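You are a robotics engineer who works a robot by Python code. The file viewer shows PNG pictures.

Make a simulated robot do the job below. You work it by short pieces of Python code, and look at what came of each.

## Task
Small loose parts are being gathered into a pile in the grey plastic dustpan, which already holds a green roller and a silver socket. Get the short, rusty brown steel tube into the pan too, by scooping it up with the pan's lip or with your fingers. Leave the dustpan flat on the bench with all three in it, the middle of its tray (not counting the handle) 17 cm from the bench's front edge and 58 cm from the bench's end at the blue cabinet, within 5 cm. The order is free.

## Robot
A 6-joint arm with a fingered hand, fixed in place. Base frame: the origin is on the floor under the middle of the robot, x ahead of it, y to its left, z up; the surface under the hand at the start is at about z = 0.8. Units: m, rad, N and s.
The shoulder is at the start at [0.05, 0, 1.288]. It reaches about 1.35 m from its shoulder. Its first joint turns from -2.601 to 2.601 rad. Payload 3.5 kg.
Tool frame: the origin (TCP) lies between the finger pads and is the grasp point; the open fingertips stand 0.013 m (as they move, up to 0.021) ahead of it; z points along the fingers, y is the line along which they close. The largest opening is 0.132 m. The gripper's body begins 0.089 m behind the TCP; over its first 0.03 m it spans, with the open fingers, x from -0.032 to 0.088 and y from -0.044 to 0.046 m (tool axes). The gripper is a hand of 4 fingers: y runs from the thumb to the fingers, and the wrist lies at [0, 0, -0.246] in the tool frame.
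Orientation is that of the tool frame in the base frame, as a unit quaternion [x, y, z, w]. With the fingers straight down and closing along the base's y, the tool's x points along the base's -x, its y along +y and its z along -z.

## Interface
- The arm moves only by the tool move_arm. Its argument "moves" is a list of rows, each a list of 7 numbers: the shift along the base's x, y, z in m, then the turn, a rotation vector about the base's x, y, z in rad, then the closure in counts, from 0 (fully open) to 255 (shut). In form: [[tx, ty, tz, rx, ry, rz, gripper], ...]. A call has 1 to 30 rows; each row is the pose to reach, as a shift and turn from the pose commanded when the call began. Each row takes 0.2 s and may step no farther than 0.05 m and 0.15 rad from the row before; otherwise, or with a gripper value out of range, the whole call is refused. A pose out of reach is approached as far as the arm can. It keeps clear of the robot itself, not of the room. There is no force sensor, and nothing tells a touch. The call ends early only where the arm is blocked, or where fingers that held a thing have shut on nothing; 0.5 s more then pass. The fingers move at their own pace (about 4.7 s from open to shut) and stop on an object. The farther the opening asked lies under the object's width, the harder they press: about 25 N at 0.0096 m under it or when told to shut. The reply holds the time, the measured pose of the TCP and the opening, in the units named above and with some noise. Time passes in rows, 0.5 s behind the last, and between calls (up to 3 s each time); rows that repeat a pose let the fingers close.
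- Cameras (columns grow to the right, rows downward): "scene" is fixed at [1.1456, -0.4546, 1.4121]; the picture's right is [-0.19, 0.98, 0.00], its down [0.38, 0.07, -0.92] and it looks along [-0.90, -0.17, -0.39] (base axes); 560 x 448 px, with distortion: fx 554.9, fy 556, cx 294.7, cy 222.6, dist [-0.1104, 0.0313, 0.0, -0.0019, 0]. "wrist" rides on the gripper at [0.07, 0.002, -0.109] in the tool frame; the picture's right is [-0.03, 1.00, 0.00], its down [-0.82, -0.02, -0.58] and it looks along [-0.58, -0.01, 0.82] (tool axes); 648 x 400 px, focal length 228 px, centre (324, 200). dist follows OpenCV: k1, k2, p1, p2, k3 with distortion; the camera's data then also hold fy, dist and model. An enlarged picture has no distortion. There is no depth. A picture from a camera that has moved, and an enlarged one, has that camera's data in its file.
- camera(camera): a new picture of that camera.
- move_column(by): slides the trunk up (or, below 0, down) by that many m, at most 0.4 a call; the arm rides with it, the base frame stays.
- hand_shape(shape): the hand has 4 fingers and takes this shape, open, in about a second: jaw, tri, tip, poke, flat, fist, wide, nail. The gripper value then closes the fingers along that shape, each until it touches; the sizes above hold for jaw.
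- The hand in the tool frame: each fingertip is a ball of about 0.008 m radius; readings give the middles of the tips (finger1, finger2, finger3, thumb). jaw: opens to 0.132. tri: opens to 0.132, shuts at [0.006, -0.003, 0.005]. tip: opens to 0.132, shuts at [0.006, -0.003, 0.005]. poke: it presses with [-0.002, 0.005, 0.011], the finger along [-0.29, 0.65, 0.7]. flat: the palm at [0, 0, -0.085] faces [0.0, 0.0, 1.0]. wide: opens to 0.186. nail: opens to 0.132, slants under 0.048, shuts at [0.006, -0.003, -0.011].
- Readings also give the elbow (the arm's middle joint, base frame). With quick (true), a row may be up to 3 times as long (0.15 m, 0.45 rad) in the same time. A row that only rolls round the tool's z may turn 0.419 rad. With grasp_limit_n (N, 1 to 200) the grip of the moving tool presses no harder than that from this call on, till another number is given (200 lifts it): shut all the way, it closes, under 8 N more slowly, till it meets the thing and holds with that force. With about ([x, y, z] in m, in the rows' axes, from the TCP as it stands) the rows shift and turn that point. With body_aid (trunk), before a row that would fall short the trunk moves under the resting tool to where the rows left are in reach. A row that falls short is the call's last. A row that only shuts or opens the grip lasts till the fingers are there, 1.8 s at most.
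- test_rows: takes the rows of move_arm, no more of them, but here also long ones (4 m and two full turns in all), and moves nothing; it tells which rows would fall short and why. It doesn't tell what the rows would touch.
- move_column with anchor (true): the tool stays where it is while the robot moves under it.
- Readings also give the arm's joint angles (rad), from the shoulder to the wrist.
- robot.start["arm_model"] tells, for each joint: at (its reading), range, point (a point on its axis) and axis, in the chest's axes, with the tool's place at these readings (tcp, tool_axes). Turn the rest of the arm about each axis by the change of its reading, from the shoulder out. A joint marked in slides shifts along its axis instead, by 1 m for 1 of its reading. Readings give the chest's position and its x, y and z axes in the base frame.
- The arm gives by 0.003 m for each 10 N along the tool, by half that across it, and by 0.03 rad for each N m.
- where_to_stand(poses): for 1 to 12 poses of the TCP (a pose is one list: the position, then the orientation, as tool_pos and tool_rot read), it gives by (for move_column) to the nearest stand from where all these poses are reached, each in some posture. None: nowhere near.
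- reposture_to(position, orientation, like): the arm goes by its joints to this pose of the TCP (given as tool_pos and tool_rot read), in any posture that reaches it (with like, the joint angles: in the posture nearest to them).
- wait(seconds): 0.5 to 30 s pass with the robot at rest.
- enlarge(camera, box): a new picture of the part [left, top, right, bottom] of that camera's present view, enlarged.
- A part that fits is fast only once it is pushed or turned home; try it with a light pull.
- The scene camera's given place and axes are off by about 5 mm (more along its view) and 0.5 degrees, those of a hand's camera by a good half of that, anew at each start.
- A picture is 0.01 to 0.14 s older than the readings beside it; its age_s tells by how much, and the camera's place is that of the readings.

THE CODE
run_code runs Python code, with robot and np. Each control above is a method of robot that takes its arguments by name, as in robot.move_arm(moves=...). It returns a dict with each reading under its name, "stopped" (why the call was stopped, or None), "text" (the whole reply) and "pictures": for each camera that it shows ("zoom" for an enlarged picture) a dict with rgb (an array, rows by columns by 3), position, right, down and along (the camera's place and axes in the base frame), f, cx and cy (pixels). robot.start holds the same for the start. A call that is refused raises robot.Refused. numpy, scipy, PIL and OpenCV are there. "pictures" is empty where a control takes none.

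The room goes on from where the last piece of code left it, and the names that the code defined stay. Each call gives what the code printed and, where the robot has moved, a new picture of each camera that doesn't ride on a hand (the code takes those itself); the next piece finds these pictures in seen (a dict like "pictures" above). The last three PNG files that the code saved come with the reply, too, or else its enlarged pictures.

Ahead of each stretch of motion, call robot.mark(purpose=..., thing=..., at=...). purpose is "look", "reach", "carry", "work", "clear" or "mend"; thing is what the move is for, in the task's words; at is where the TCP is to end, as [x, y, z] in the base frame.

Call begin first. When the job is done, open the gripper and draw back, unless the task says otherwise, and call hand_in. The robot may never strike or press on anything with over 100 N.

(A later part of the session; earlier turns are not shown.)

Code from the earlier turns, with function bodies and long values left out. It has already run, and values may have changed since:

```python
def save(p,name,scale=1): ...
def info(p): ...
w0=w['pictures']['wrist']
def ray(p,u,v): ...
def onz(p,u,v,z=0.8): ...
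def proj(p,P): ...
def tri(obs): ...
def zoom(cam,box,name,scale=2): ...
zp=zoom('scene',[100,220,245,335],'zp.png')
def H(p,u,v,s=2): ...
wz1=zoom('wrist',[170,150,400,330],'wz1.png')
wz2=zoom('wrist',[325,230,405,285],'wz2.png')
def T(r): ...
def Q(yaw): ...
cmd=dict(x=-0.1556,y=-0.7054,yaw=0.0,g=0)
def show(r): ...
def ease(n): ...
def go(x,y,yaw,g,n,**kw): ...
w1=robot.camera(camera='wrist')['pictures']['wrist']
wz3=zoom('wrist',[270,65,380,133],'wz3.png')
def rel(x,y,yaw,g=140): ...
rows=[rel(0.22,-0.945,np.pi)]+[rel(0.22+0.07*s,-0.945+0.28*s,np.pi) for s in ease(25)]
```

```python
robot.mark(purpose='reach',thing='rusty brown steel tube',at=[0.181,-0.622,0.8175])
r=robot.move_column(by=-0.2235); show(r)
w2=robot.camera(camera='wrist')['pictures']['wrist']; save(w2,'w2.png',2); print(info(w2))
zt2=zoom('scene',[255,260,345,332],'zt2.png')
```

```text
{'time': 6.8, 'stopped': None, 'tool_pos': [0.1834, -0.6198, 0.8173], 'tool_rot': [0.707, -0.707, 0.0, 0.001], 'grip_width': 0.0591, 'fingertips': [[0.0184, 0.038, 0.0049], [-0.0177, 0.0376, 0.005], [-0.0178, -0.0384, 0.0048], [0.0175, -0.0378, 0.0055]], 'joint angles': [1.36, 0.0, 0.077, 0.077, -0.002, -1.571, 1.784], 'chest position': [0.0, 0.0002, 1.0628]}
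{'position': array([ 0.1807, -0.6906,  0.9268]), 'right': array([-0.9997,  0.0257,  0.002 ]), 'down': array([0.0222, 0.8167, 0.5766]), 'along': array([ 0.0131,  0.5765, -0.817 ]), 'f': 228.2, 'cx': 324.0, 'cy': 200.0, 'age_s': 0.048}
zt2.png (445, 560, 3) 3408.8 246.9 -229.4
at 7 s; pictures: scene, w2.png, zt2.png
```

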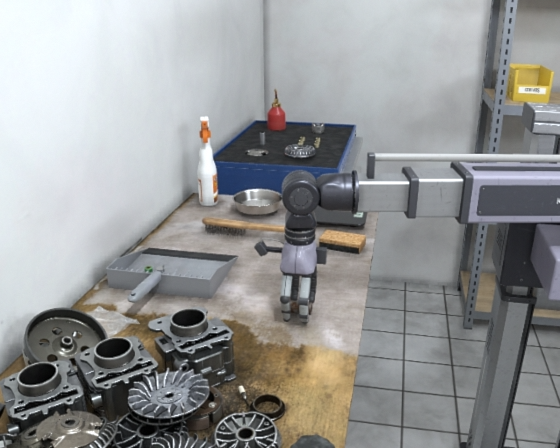

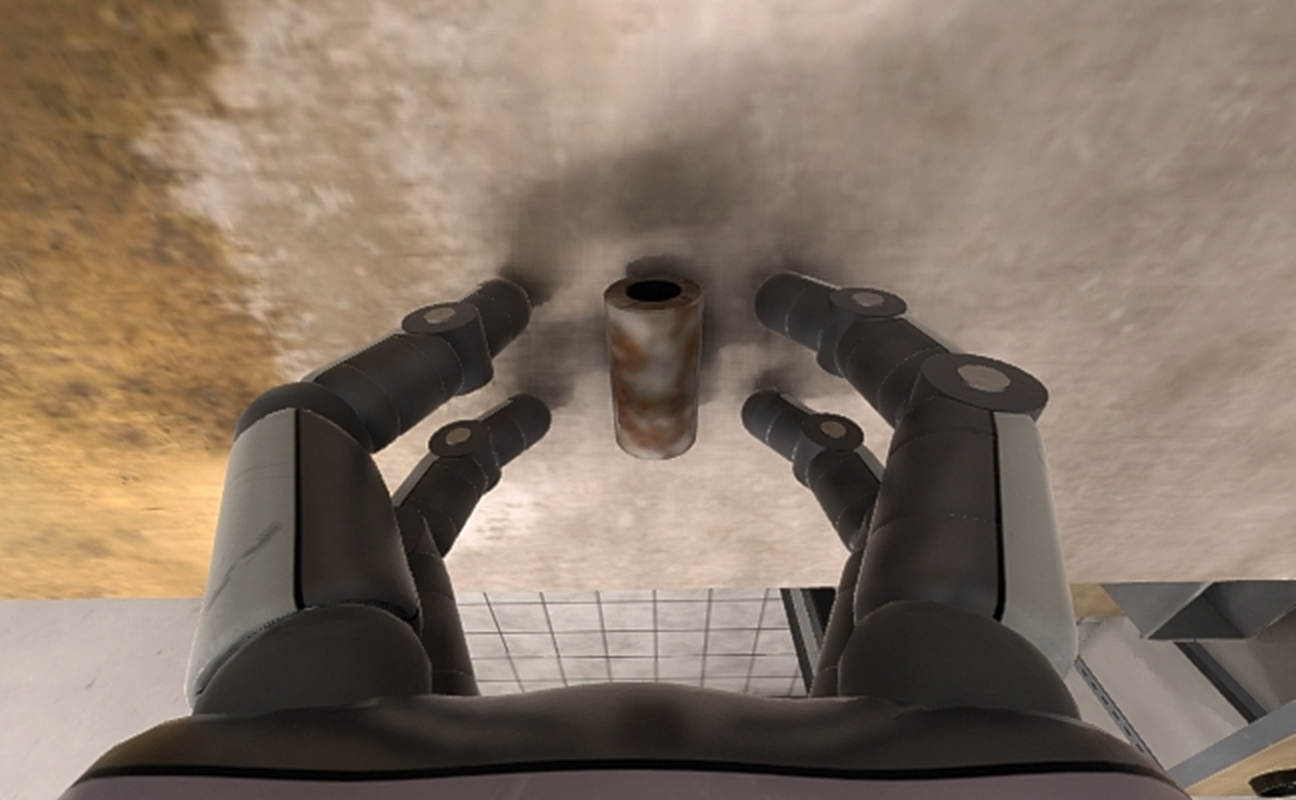

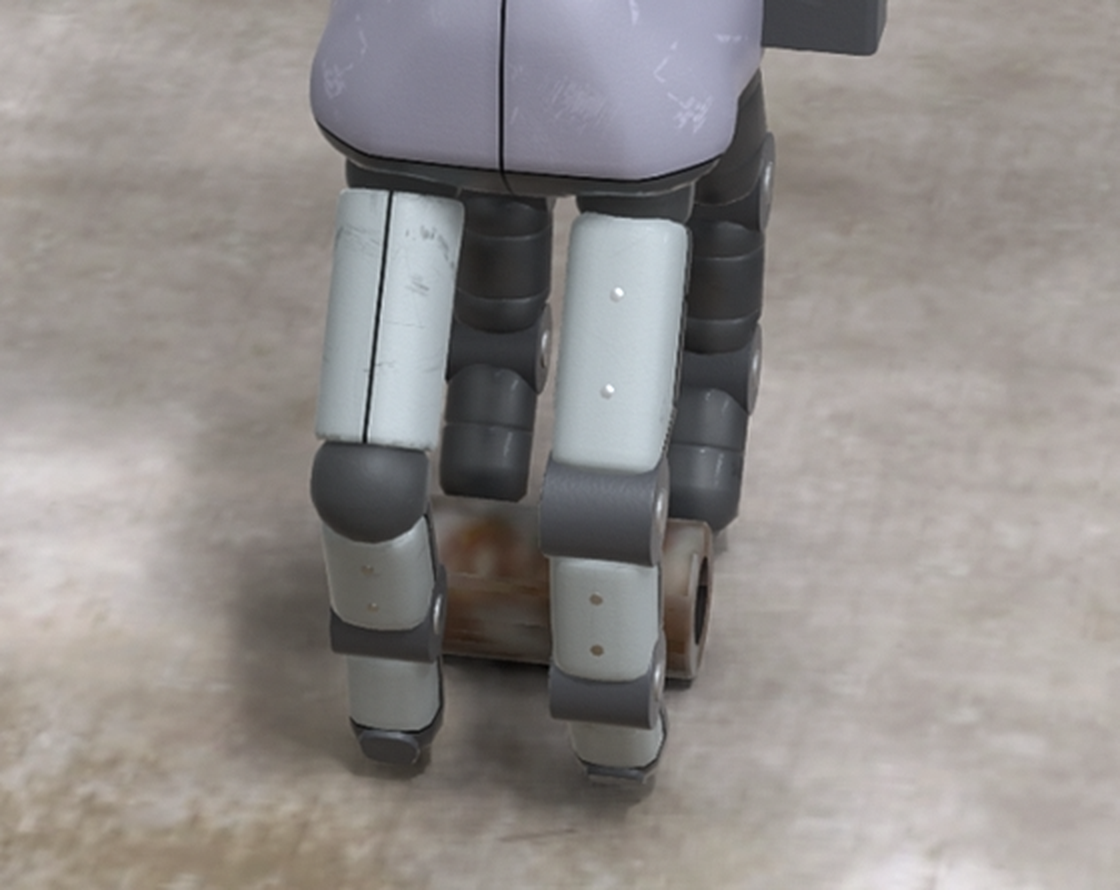

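```python
print('endA',tri([H(w2,653,292),H(wz3,643,191),H(wz2,499,445)]))
for z in (0.812,0.8145): print(onz(*H(w2,653,292),z),onz(*H(w2,656,440),z), onz(*H(w2,604,294),z)-onz(*H(w2,703,292),z))
for uv in ((501,307),(785,300),(527,417),(765,413)): print(onz(*H(w2,*uv),0.8123))
```

```text
endA (array([ 0.1802, -0.6452,  0.8142]), [0.00035183027979628014, 0.0005841217972702302, 0.0007283824747326741])
[ 0.1805 -0.6446  0.812 ] [ 0.1805 -0.5937  0.812 ] [ 0.0261 -0.0001  0.    ]
[ 0.1805 -0.6456  0.8145] [ 0.1805 -0.5958  0.8145] [ 0.0256 -0.0001  0.    ]
[ 0.2213 -0.6415  0.8123]
[ 0.1454 -0.6415  0.8123]
[ 0.2209 -0.6045  0.8123]
[ 0.1462 -0.604   0.8123]
at 7 s; pictures: none, as the robot has not moved
```

```python
robot.mark(purpose='reach',thing='rusty brown steel tube',at=[0.180,-0.619,0.8175])
rows=[[-0.003,0.0018,0,0,0,0,215],[-0.003,0.0018,0,0,0,0,235]]
r=robot.move_arm(moves=rows,grasp_limit_n=16); cmd.update(x=0.180,y=-0.6192,g=235); show(r); print(r['text'])
w3=robot.camera(camera='wrist'); print(w3.get('grip_width')); w3=w3['pictures']['wrist']; save(w3,'w3.png',2)
```

```text
{'time': 8.0, 'stopped': None, 'tool_pos': [0.1805, -0.62, 0.8176], 'tool_rot': [0.707, -0.707, 0.0, 0.001], 'grip_width': 0.0222, 'fingertips': [[0.0181, 0.0183, 0.0045], [-0.0178, 0.0183, 0.0038], [-0.0173, -0.0175, 0.005], [0.018, -0.0184, 0.0051]], 'joint angles': [1.363, 0.0, 0.077, 0.077, -0.002, -1.571, 1.78], 'chest position': [0.0, 0.0002, 1.0632]}
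time: 8.0
tool_pos: [0.1805, -0.62, 0.8176]
tool_rot: [0.707, -0.707, 0.0, 0.001]
grip_width: 0.0222
shape: jaw
fingertips: [[0.0181, 0.0183, 0.0045], [-0.0178, 0.0183, 0.0038], [-0.0173, -0.0175, 0.005], [0.018, -0.0184, 0.0051]]
joint angles: [1.363, 0.0, 0.077, 0.077, -0.002, -1.571, 1.78]
elbow: [0.159, -0.5202, 1.0649]
joints allow a turn about the tool's z of: [1.222, -4.712]
trunk travel left (down, up): [-0.73, 0.24]
chest position: [0.0, 0.0002, 1.0632]
chest axes: [[1.0, 0.0, 0.0], [0.0, 1.0, 0.0], [0.0, 0.0, 1.0]]
None
at 8 s; pictures: scene, w3.png
```

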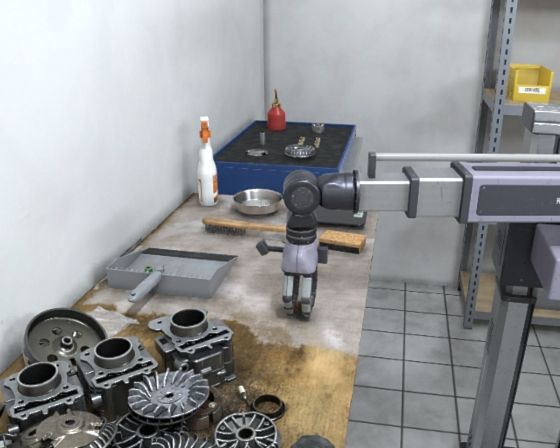

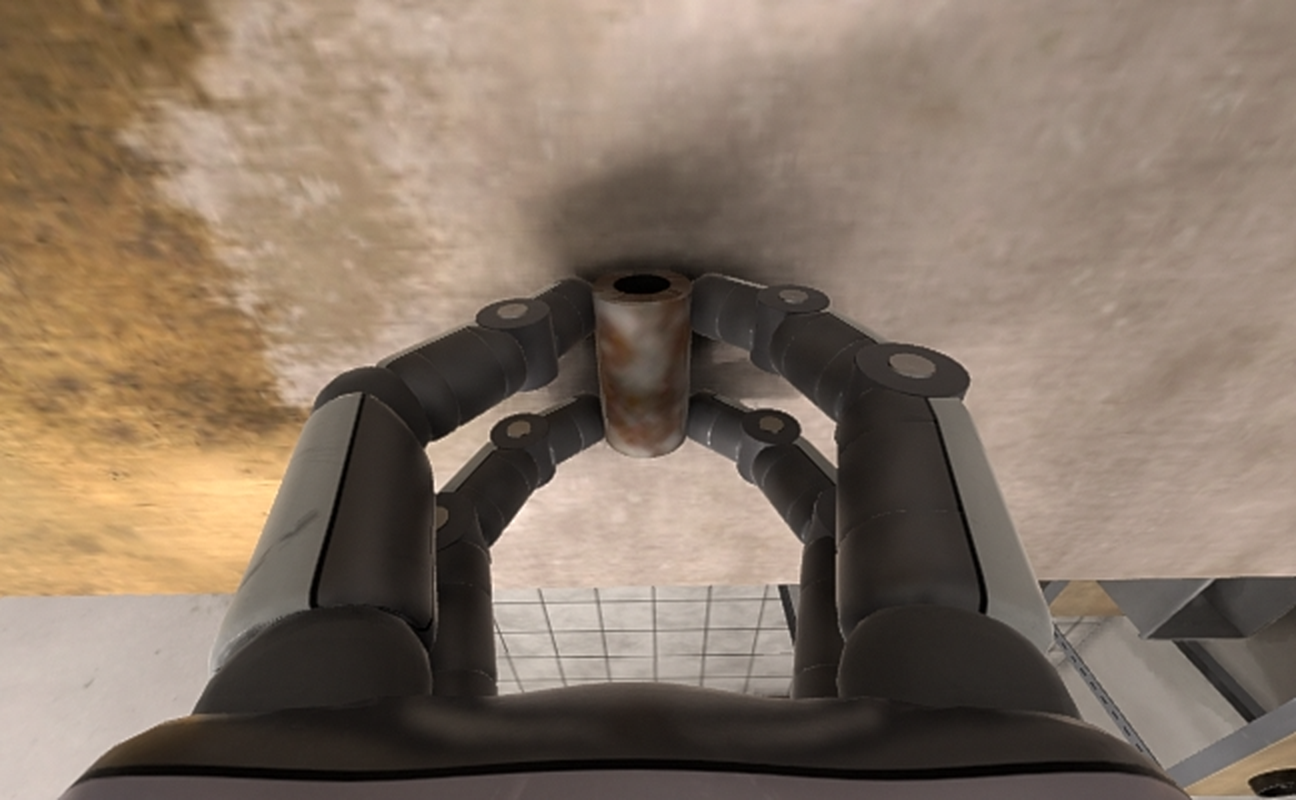

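```python
print('roller',onz(*H(zp,383,365),0.817),'socket',onz(*H(zp,474,367),0.817),onz(*H(zp,474,367),0.828))
for uv in((500,289),(432,290),(365,292),(535,424)): print('rib',onz(*H(wz1,*uv),0.803))
print('wall',onz(*H(wz1,567,456),0.803),onz(*H(wz1,526,64),0.801),onz(*H(wz1,533,172),0.803))
robot.mark(purpose='carry',thing='rusty brown steel tube',at=[0.10,-0.893,0.821])
r=robot.move_column(by=0.08); show(r)
w4=robot.camera(camera='wrist')['pictures']['wrist']; save(w4,'w4.png',2)
```

```text
roller [ 0.0911 -1.0043  0.817 ] socket [ 0.087  -0.9765  0.817 ] [ 0.1066 -0.9668  0.828 ]
rib [ 0.053  -0.8516  0.803 ]
rib [ 0.0528 -0.8817  0.803 ]
rib [ 0.0531 -0.9116  0.803 ]
rib [ 0.1379 -0.8523  0.803 ]
wall [ 0.1612 -0.8406  0.803 ] [-0.0546 -0.8195  0.801 ] [-0.0073 -0.8254  0.803 ]
{'time': 9.5, 'stopped': None, 'tool_pos': [0.1803, -0.6192, 0.8992], 'tool_rot': [0.707, -0.707, 0.0, 0.001], 'grip_width': 0.0231, 'fingertips': [[0.0181, 0.0183, 0.0045], [-0.0178, 0.0183, 0.0038], [-0.0173, -0.0175, 0.005], [0.0181, -0.0184, 0.0045]], 'joint angles': [1.363, 0.0, 0.077, 0.077, -0.002, -1.571, 1.78], 'chest position': [-0.0002, 0.0008, 1.1455]}
at 10 s; pictures: scene, w4.png
```

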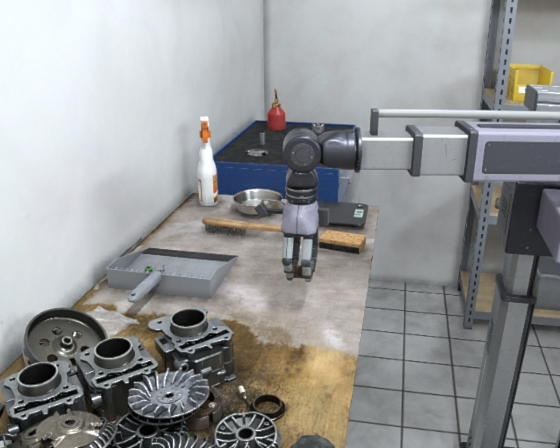

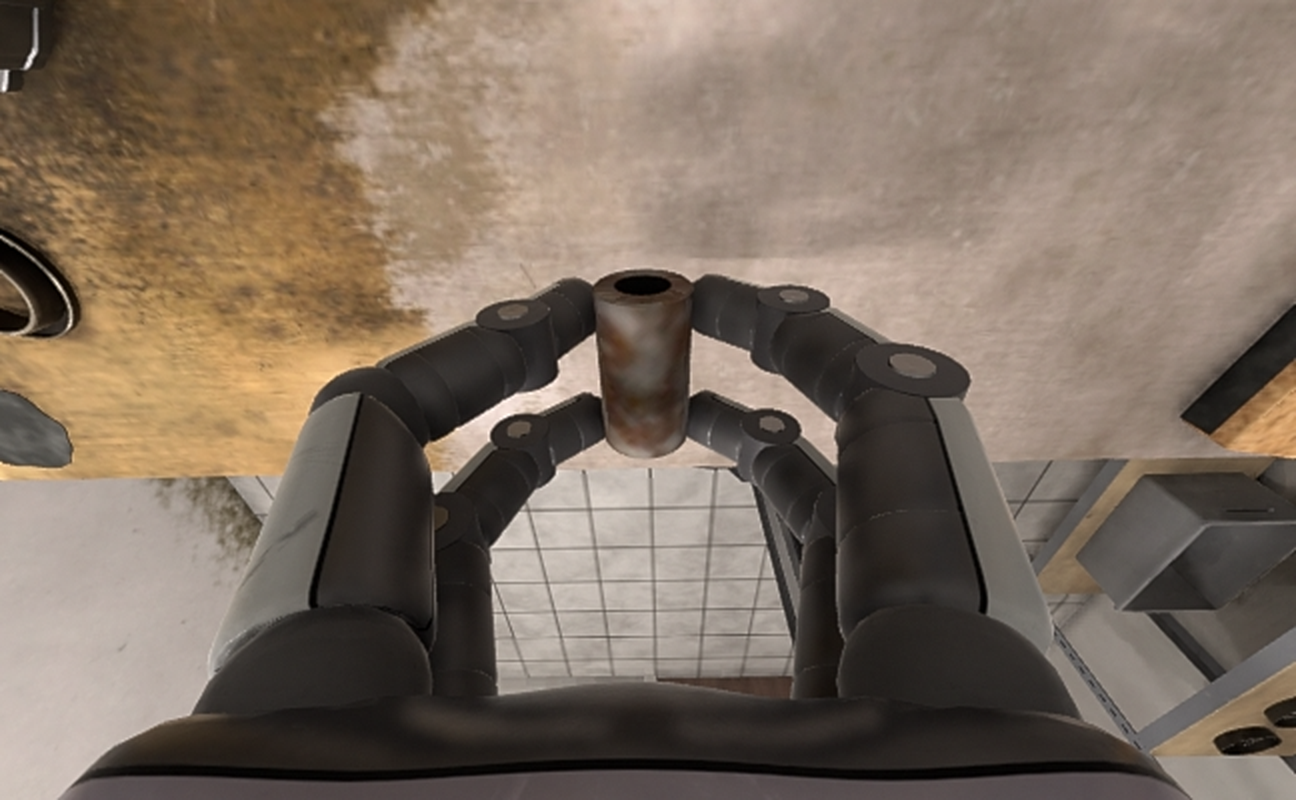

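```python
robot.mark(purpose='carry',thing='rusty brown steel tube',at=[0.10,-0.897,0.821])
r=go(0.10,-0.897,np.pi,235,19)
w5=robot.camera(camera='wrist')['pictures']['wrist']; save(w5,'w5.png',2); print(info(w5))
zp2=zoom('scene',[100,200,245,315],'zp2.png')
```

```text
{'time': 13.6, 'stopped': None, 'tool_pos': [0.1013, -0.8964, 0.8982], 'tool_rot': [1.0, 0.0, 0.003, 0.0], 'grip_width': 0.005, 'fingertips': [[0.0173, 0.0105, 0.0052], [-0.0182, 0.0101, 0.0048], [-0.0181, -0.0091, 0.0058], [0.0175, -0.0117, 0.0049]], 'joint angles': [1.515, 0.0, 0.209, 0.209, 0.003, -1.571, 0.056], 'chest position': [-0.0002, 0.0008, 1.145]}
{'position': array([ 0.1696, -0.8982,  1.0077]), 'right': array([-0.0255, -0.9997, -0.0018]), 'down': array([-0.8195,  0.0199,  0.5727]), 'along': array([-0.5725,  0.0162, -0.8197]), 'f': 228.2, 'cx': 324.0, 'cy': 200.0, 'age_s': 0.037}
zp2.png (445, 560, 3) 2103.2 748.3 88.4
at 14 s; pictures: scene, w5.png, zp2.png
```

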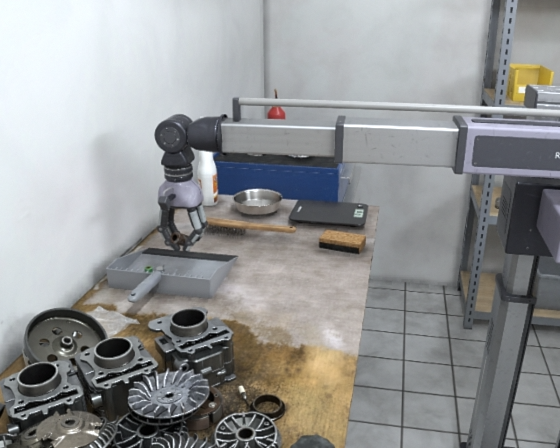

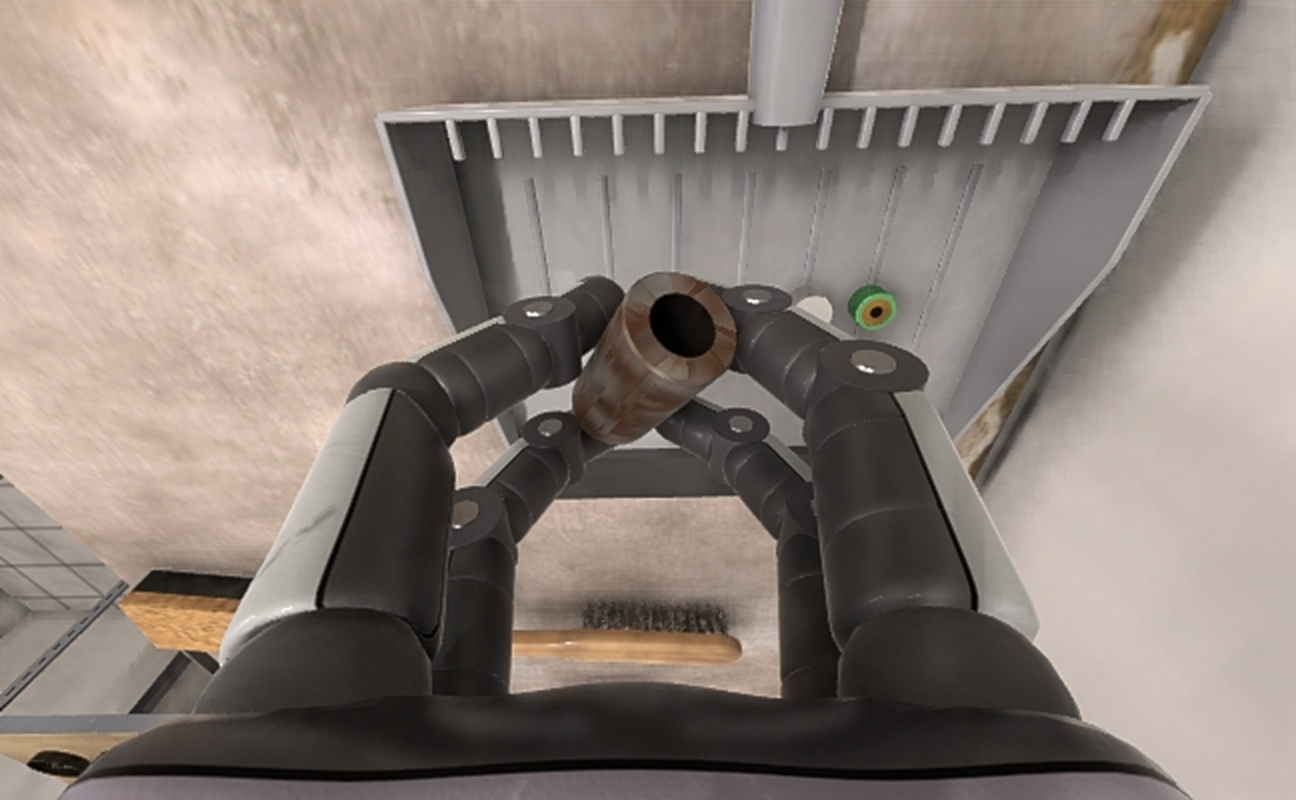

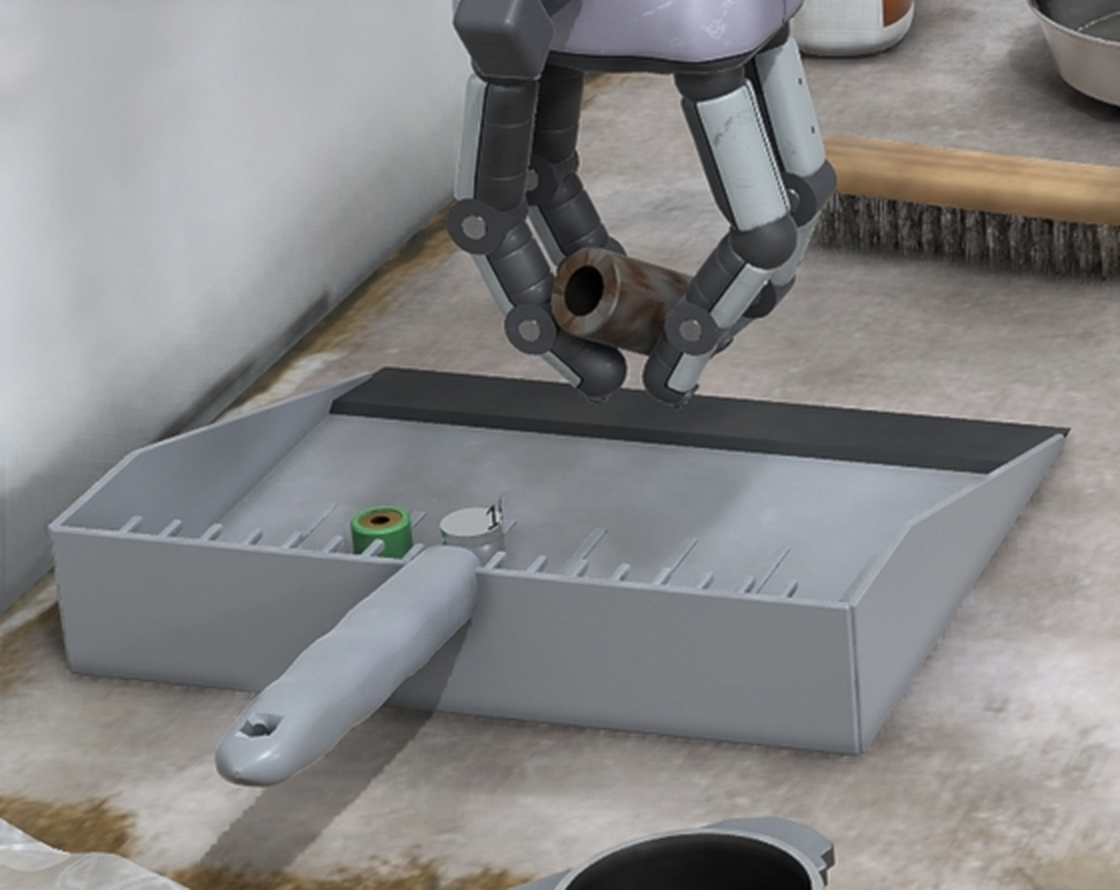

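```python
print('tube end',tri([H(w5,682,325),H(zp2,585,290)]))
print('rib1 end',tri([H(w5,530,178),H(wz1,535,424)]),'rib2',tri([H(w5,604,176),H(wz1,474,425)]),'rib3',tri([H(w5,678,174),H(wz1,412,427)]))
print('corner top R',tri([H(w5,381,119),H(wz1,588,527)]), tri([H(w5,381,119),H(zp,853,453)]))
print('corner top L',tri([H(w5,1207,92),H(zp,56,373)]))
print('roller',tri([H(w5,876,312),H(zp,383,366)]),'socket',tri([H(w5,812,312),H(zp,474,367)]))
print('lip',onz(*H(w5,650,497),0.801),onz(*H(w5,650,447),0.803))
print('teeth',onz(*H(w5,659,152),0.843))
print('handle',onz(*H(w5,751,60),0.85),onz(*H(w5,832,60),0.85))
wz5=zoom('wrist',[250,115,410,240],'wz5.png')
zp3=zoom('scene',[150,215,220,270],'zp3.png')
```

```text
tube end (array([ 0.1306, -0.908 ,  0.921 ]), [0.004814695896824024, 0.004814695896824339])
rib1 end (array([ 0.1379, -0.8504,  0.804 ]), [0.0017516475049824606, 0.0017516475049821087]) rib2 (array([ 0.1379, -0.8805,  0.8036]), [0.0016843600745996825, 0.0016843600745995565]) rib3 (array([ 0.1379, -0.9106,  0.8039]), [0.0018291170135287204, 0.0018291170135286113])
corner top R (array([ 0.1614, -0.8199,  0.8482]), [0.0020971085400975998, 0.0020971085400974267]) (array([ 0.165 , -0.8224,  0.8482]), [0.004723984529940761, 0.004723984529940374])
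corner top L (array([ 0.1628, -1.0679,  0.843 ]), [0.002442922302001056, 0.0024429223020012167])
roller (array([ 0.0793, -1.0062,  0.8092]), [0.004137856455048467, 0.004137856455047933]) socket (array([ 0.0832, -0.9739,  0.8149]), [0.004140368692220174, 0.004140368692220288])
lip [-0.0511 -0.8931  0.801 ] [-0.0068 -0.8942  0.803 ]
teeth [ 0.1511 -0.9008  0.843 ]
handle [ 0.1738 -0.9264  0.85  ] [ 0.1732 -0.9488  0.85  ]
wz5.png (400, 648, 3) 730.2 304.8 272.0
zp3.png (445, 560, 3) 4386.5 1151.2 64.3
at 14 s; pictures: wz5.png, zp3.png
```

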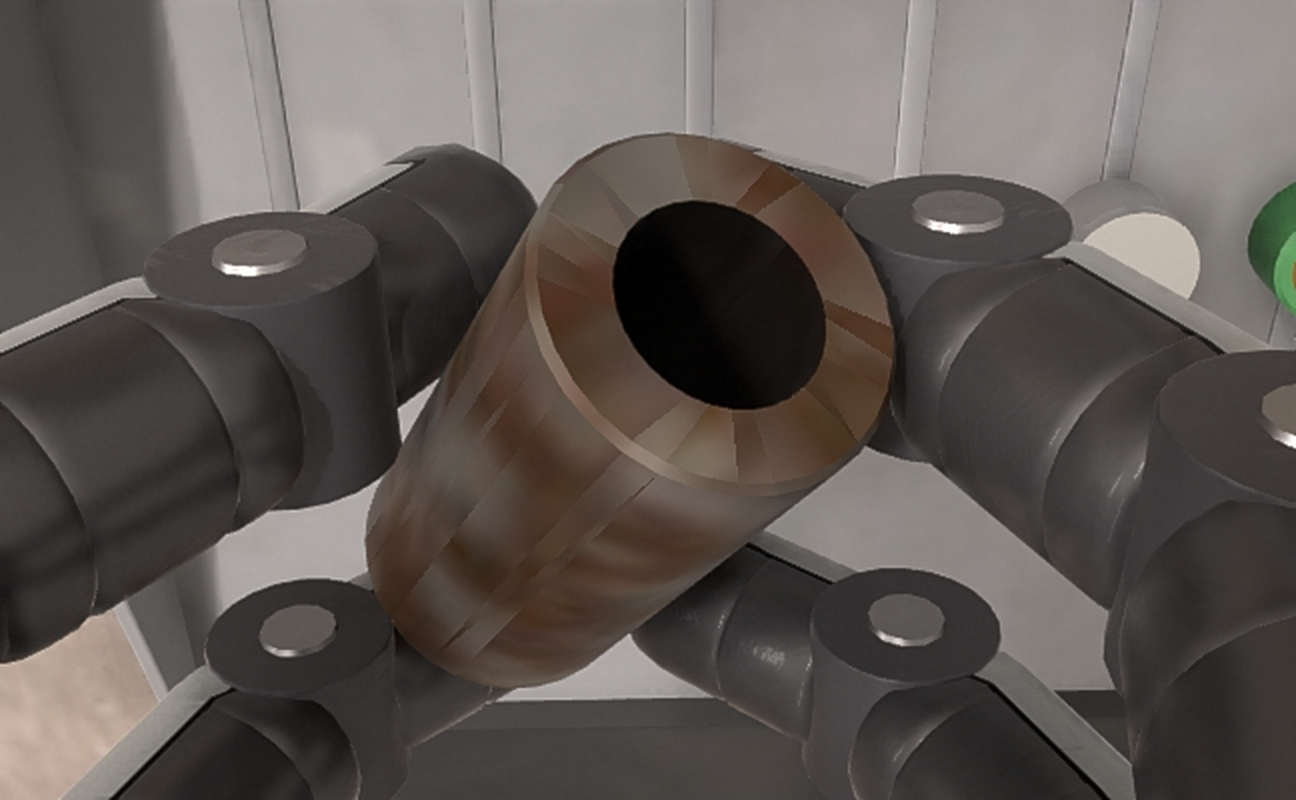

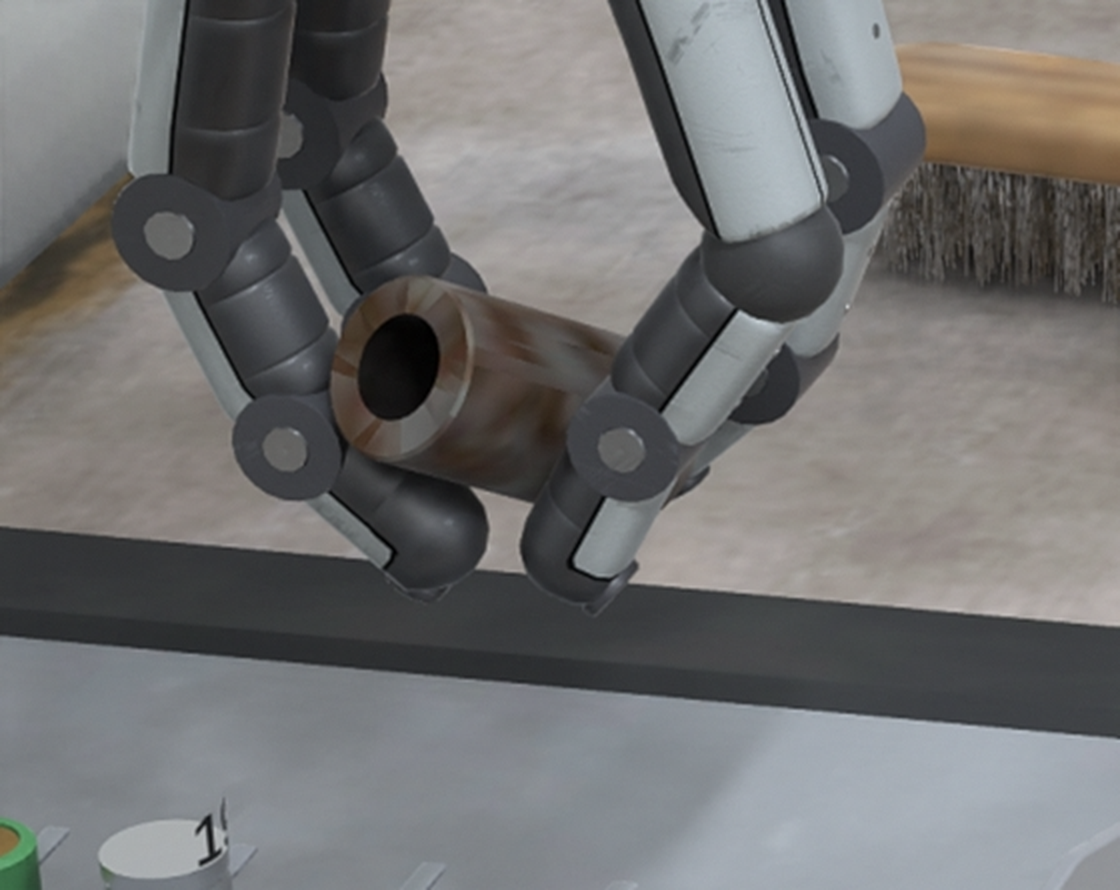

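```python
robot.mark(purpose='carry',thing='rusty brown steel tube',at=[0.10,-0.897,0.821])
r=robot.move_column(by=-0.0768); show(r)
w6=robot.camera(camera='wrist')['pictures']['wrist']; save(w6,'w6.png',2)
zp4=zoom('scene',[135,230,225,302],'zp4.png')
```

```text
{'time': 15.0, 'stopped': None, 'tool_pos': [0.1011, -0.8974, 0.8215], 'tool_rot': [1.0, -0.001, 0.003, 0.0], 'grip_width': 0.005, 'fingertips': [[0.0173, 0.0105, 0.0052], [-0.0182, 0.0101, 0.0048], [-0.0181, -0.0091, 0.0058], [0.0175, -0.0117, 0.0049]], 'joint angles': [1.515, 0.0, 0.209, 0.209, 0.003, -1.571, 0.056], 'chest position': [0.0001, 0.0008, 1.0684]}
zp4.png (445, 560, 3) 3398.7 987.3 -45.3
at 15 s; pictures: scene, w6.png, zp4.png
```

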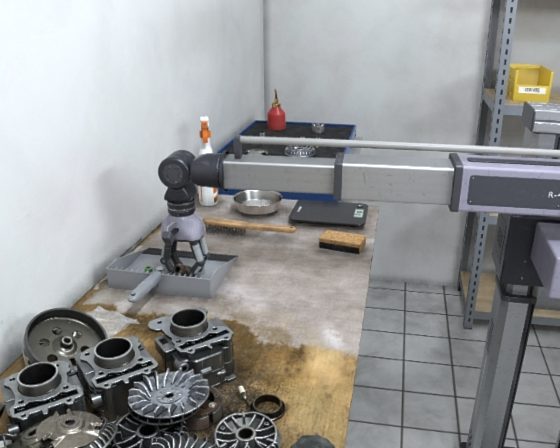

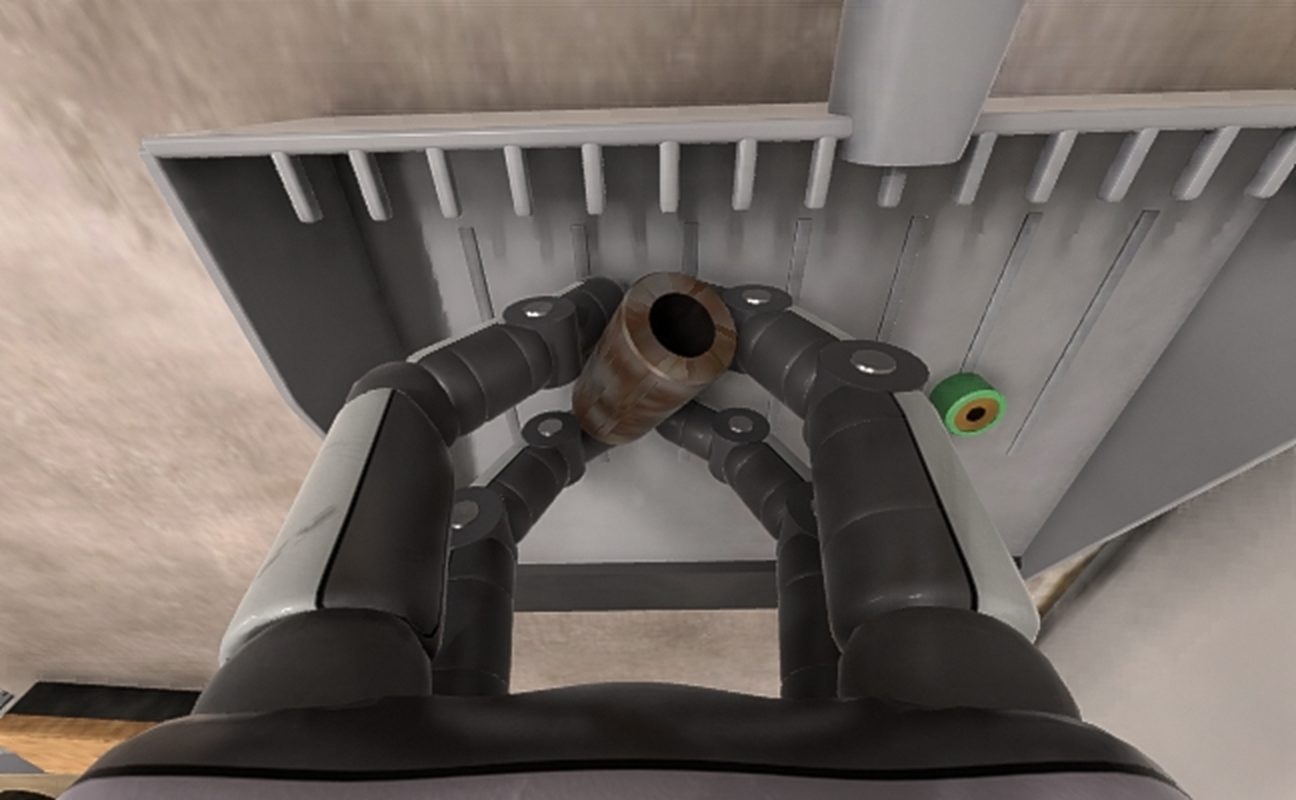

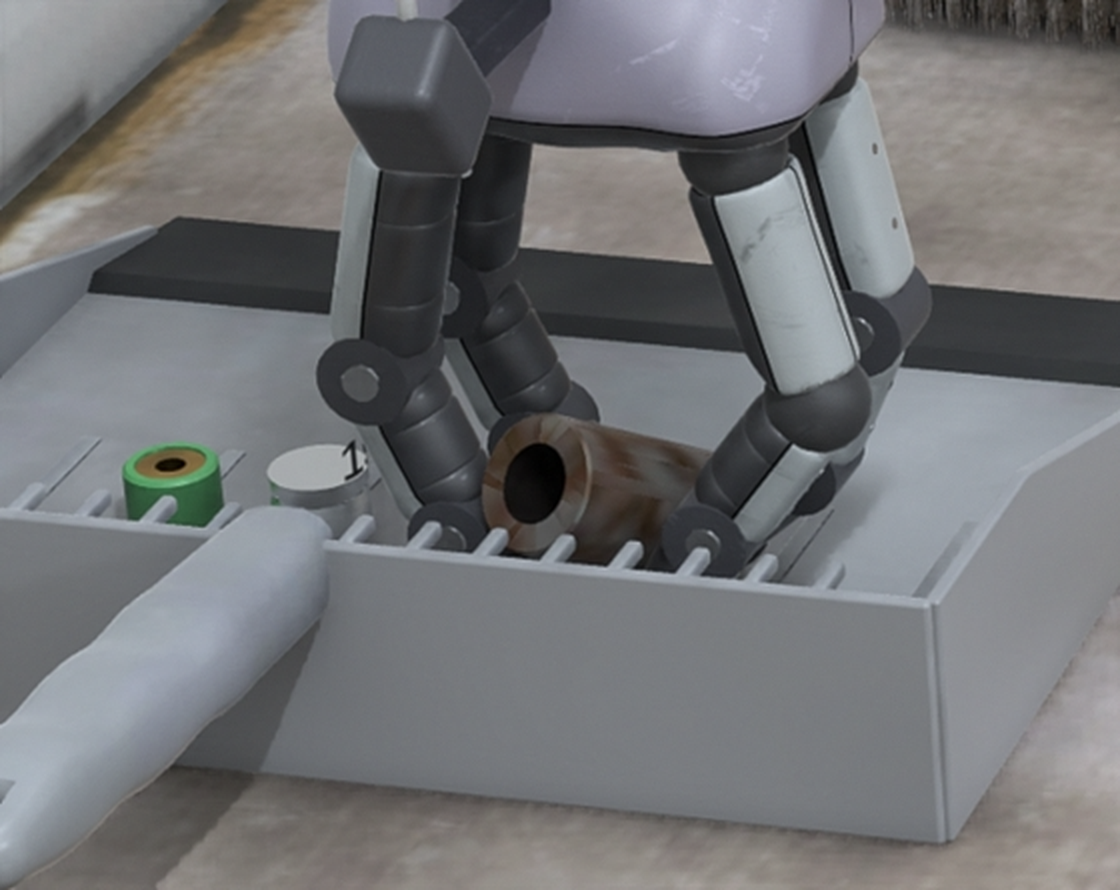

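```python
robot.mark(purpose='clear',thing='rusty brown steel tube',at=[0.10,-0.897,0.821])
rows=[[0,0,0,0,0,0,g] for g in (226,218,210,202,194,186,178)]
r=robot.move_arm(moves=rows); cmd.update(g=178); show(r)
w7=robot.camera(camera='wrist')['pictures']['wrist']; save(w7,'w7.png',2)
zp5=zoom('scene',[135,230,225,302],'zp5.png')
```

```text
{'time': 17.5, 'stopped': None, 'tool_pos': [0.1011, -0.8973, 0.8216], 'tool_rot': [1.0, 0.0, 0.003, 0.0], 'grip_width': 0.0395, 'fingertips': [[0.0178, 0.0278, 0.0047], [-0.0182, 0.0268, 0.0046], [-0.0186, -0.0287, 0.0055], [0.018, -0.0275, 0.0044]], 'joint angles': [1.515, 0.0, 0.209, 0.209, 0.003, -1.571, 0.056], 'chest position': [0.0001, 0.0009, 1.0684]}
zp5.png (445, 560, 3) 3398.7 987.3 -45.3
at 18 s; pictures: scene, w7.png, zp5.png
```

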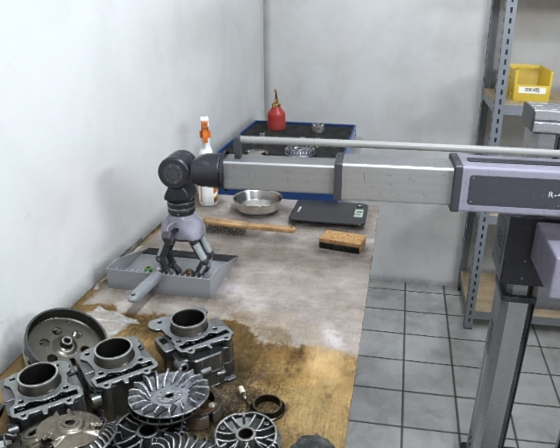

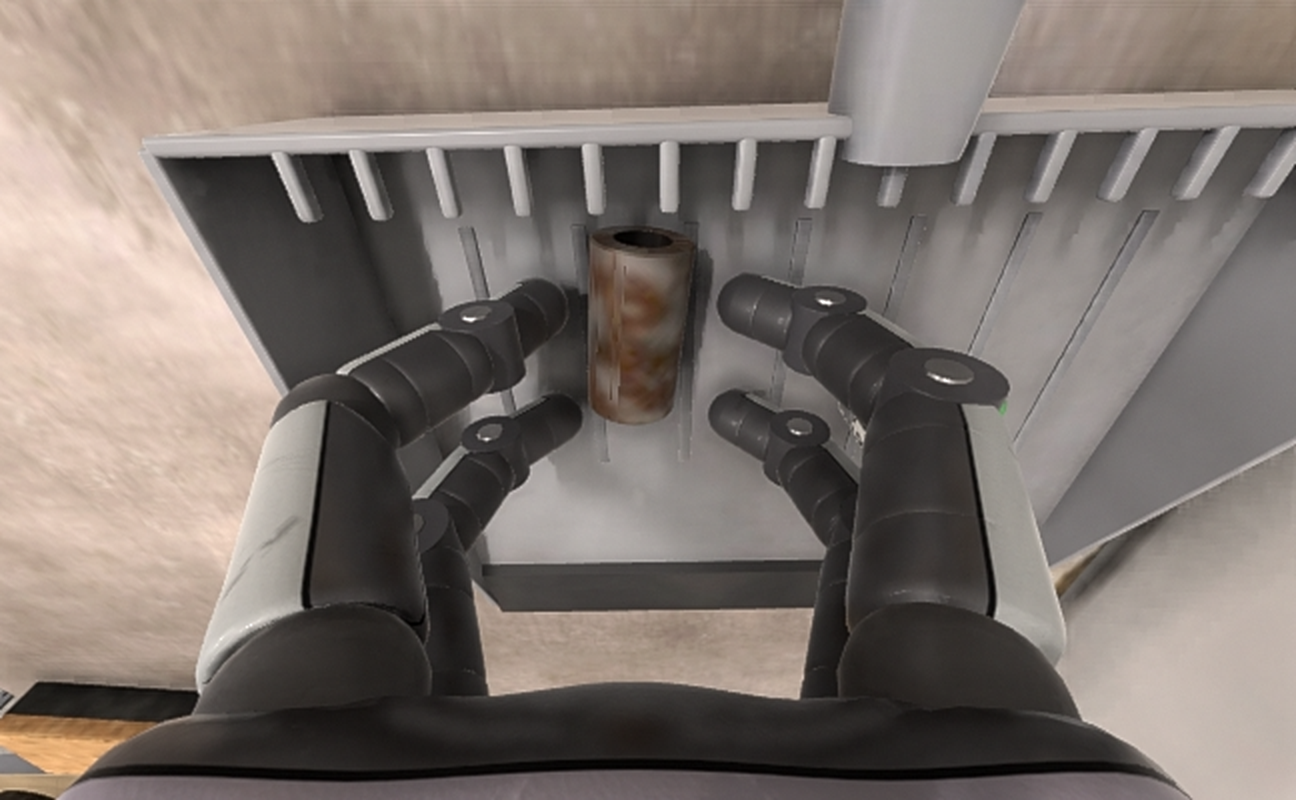

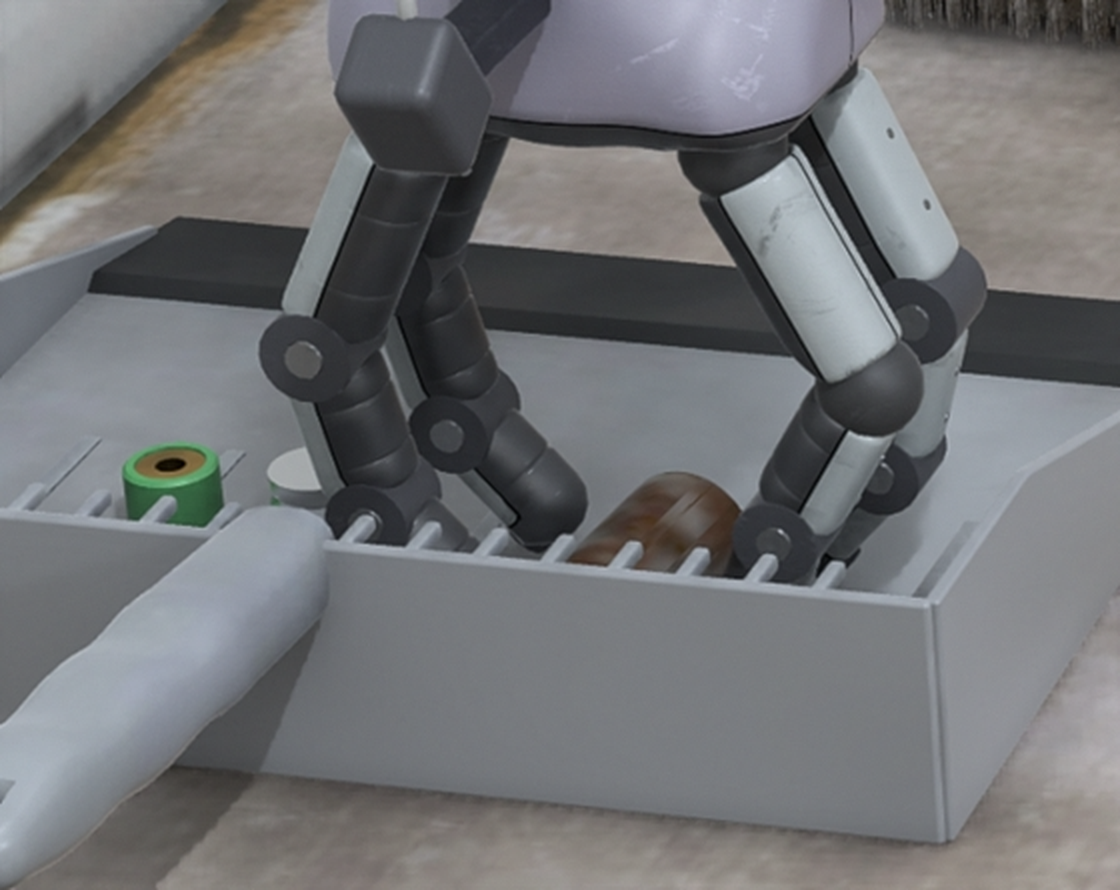

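```python
print('handle root', tri([H(w7,900,165),H(w5,785,126)]), onz(*H(w7,804,219),0.804))
robot.mark(purpose='clear',thing='rusty brown steel tube',at=[0.10,-0.897,0.891])
r=robot.move_column(by=0.07); show(r)
w8=robot.camera(camera='wrist')['pictures']['wrist']; save(w8,'w8.png',2)
robot.mark(purpose='reach',thing='dustpan handle',at=[0.203,-0.941,0.848])
r=go(0.203,-0.941,np.pi,160,8)
w9=robot.camera(camera='wrist')['pictures']['wrist']; save(w9,'w9.png',2)
zp6=zoom('scene',[100,230,200,310],'zp6.png')
```

```text
handle root (array([ 0.158 , -0.9387,  0.8481]), [0.0003431848236324103, 0.00034318482363243126]) [ 0.1395 -0.9388  0.804 ]
{'time': 18.7, 'stopped': None, 'tool_pos': [0.0996, -0.8973, 0.8934], 'tool_rot': [1.0, -0.001, 0.003, 0.0], 'grip_width': 0.0399, 'fingertips': [[0.0178, 0.0278, 0.0047], [-0.0174, 0.0276, 0.0047], [-0.0186, -0.0287, 0.0055], [0.018, -0.0275, 0.0044]], 'joint angles': [1.515, 0.0, 0.209, 0.209, 0.003, -1.571, 0.056], 'chest position': [0.0009, 0.0002, 1.1389]}
{'time': 20.9, 'stopped': None, 'tool_pos': [0.2042, -0.9399, 0.8922], 'tool_rot': [1.0, -0.001, 0.003, 0.0], 'grip_width': 0.0492, 'fingertips': [[0.0178, 0.032, 0.005], [-0.0181, 0.0315, 0.0052], [-0.0182, -0.0328, 0.0048], [0.0177, -0.033, 0.0052]], 'joint angles': [1.408, 0.0, 0.236, 0.236, 0.003, -1.569, 0.164], 'chest position': [-0.0013, -0.0002, 1.1382]}
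zp6.png (445, 560, 3) 3031.1 1078.5 -39.3
at 21 s; pictures: scene, w8.png, w9.png, zp6.png
```

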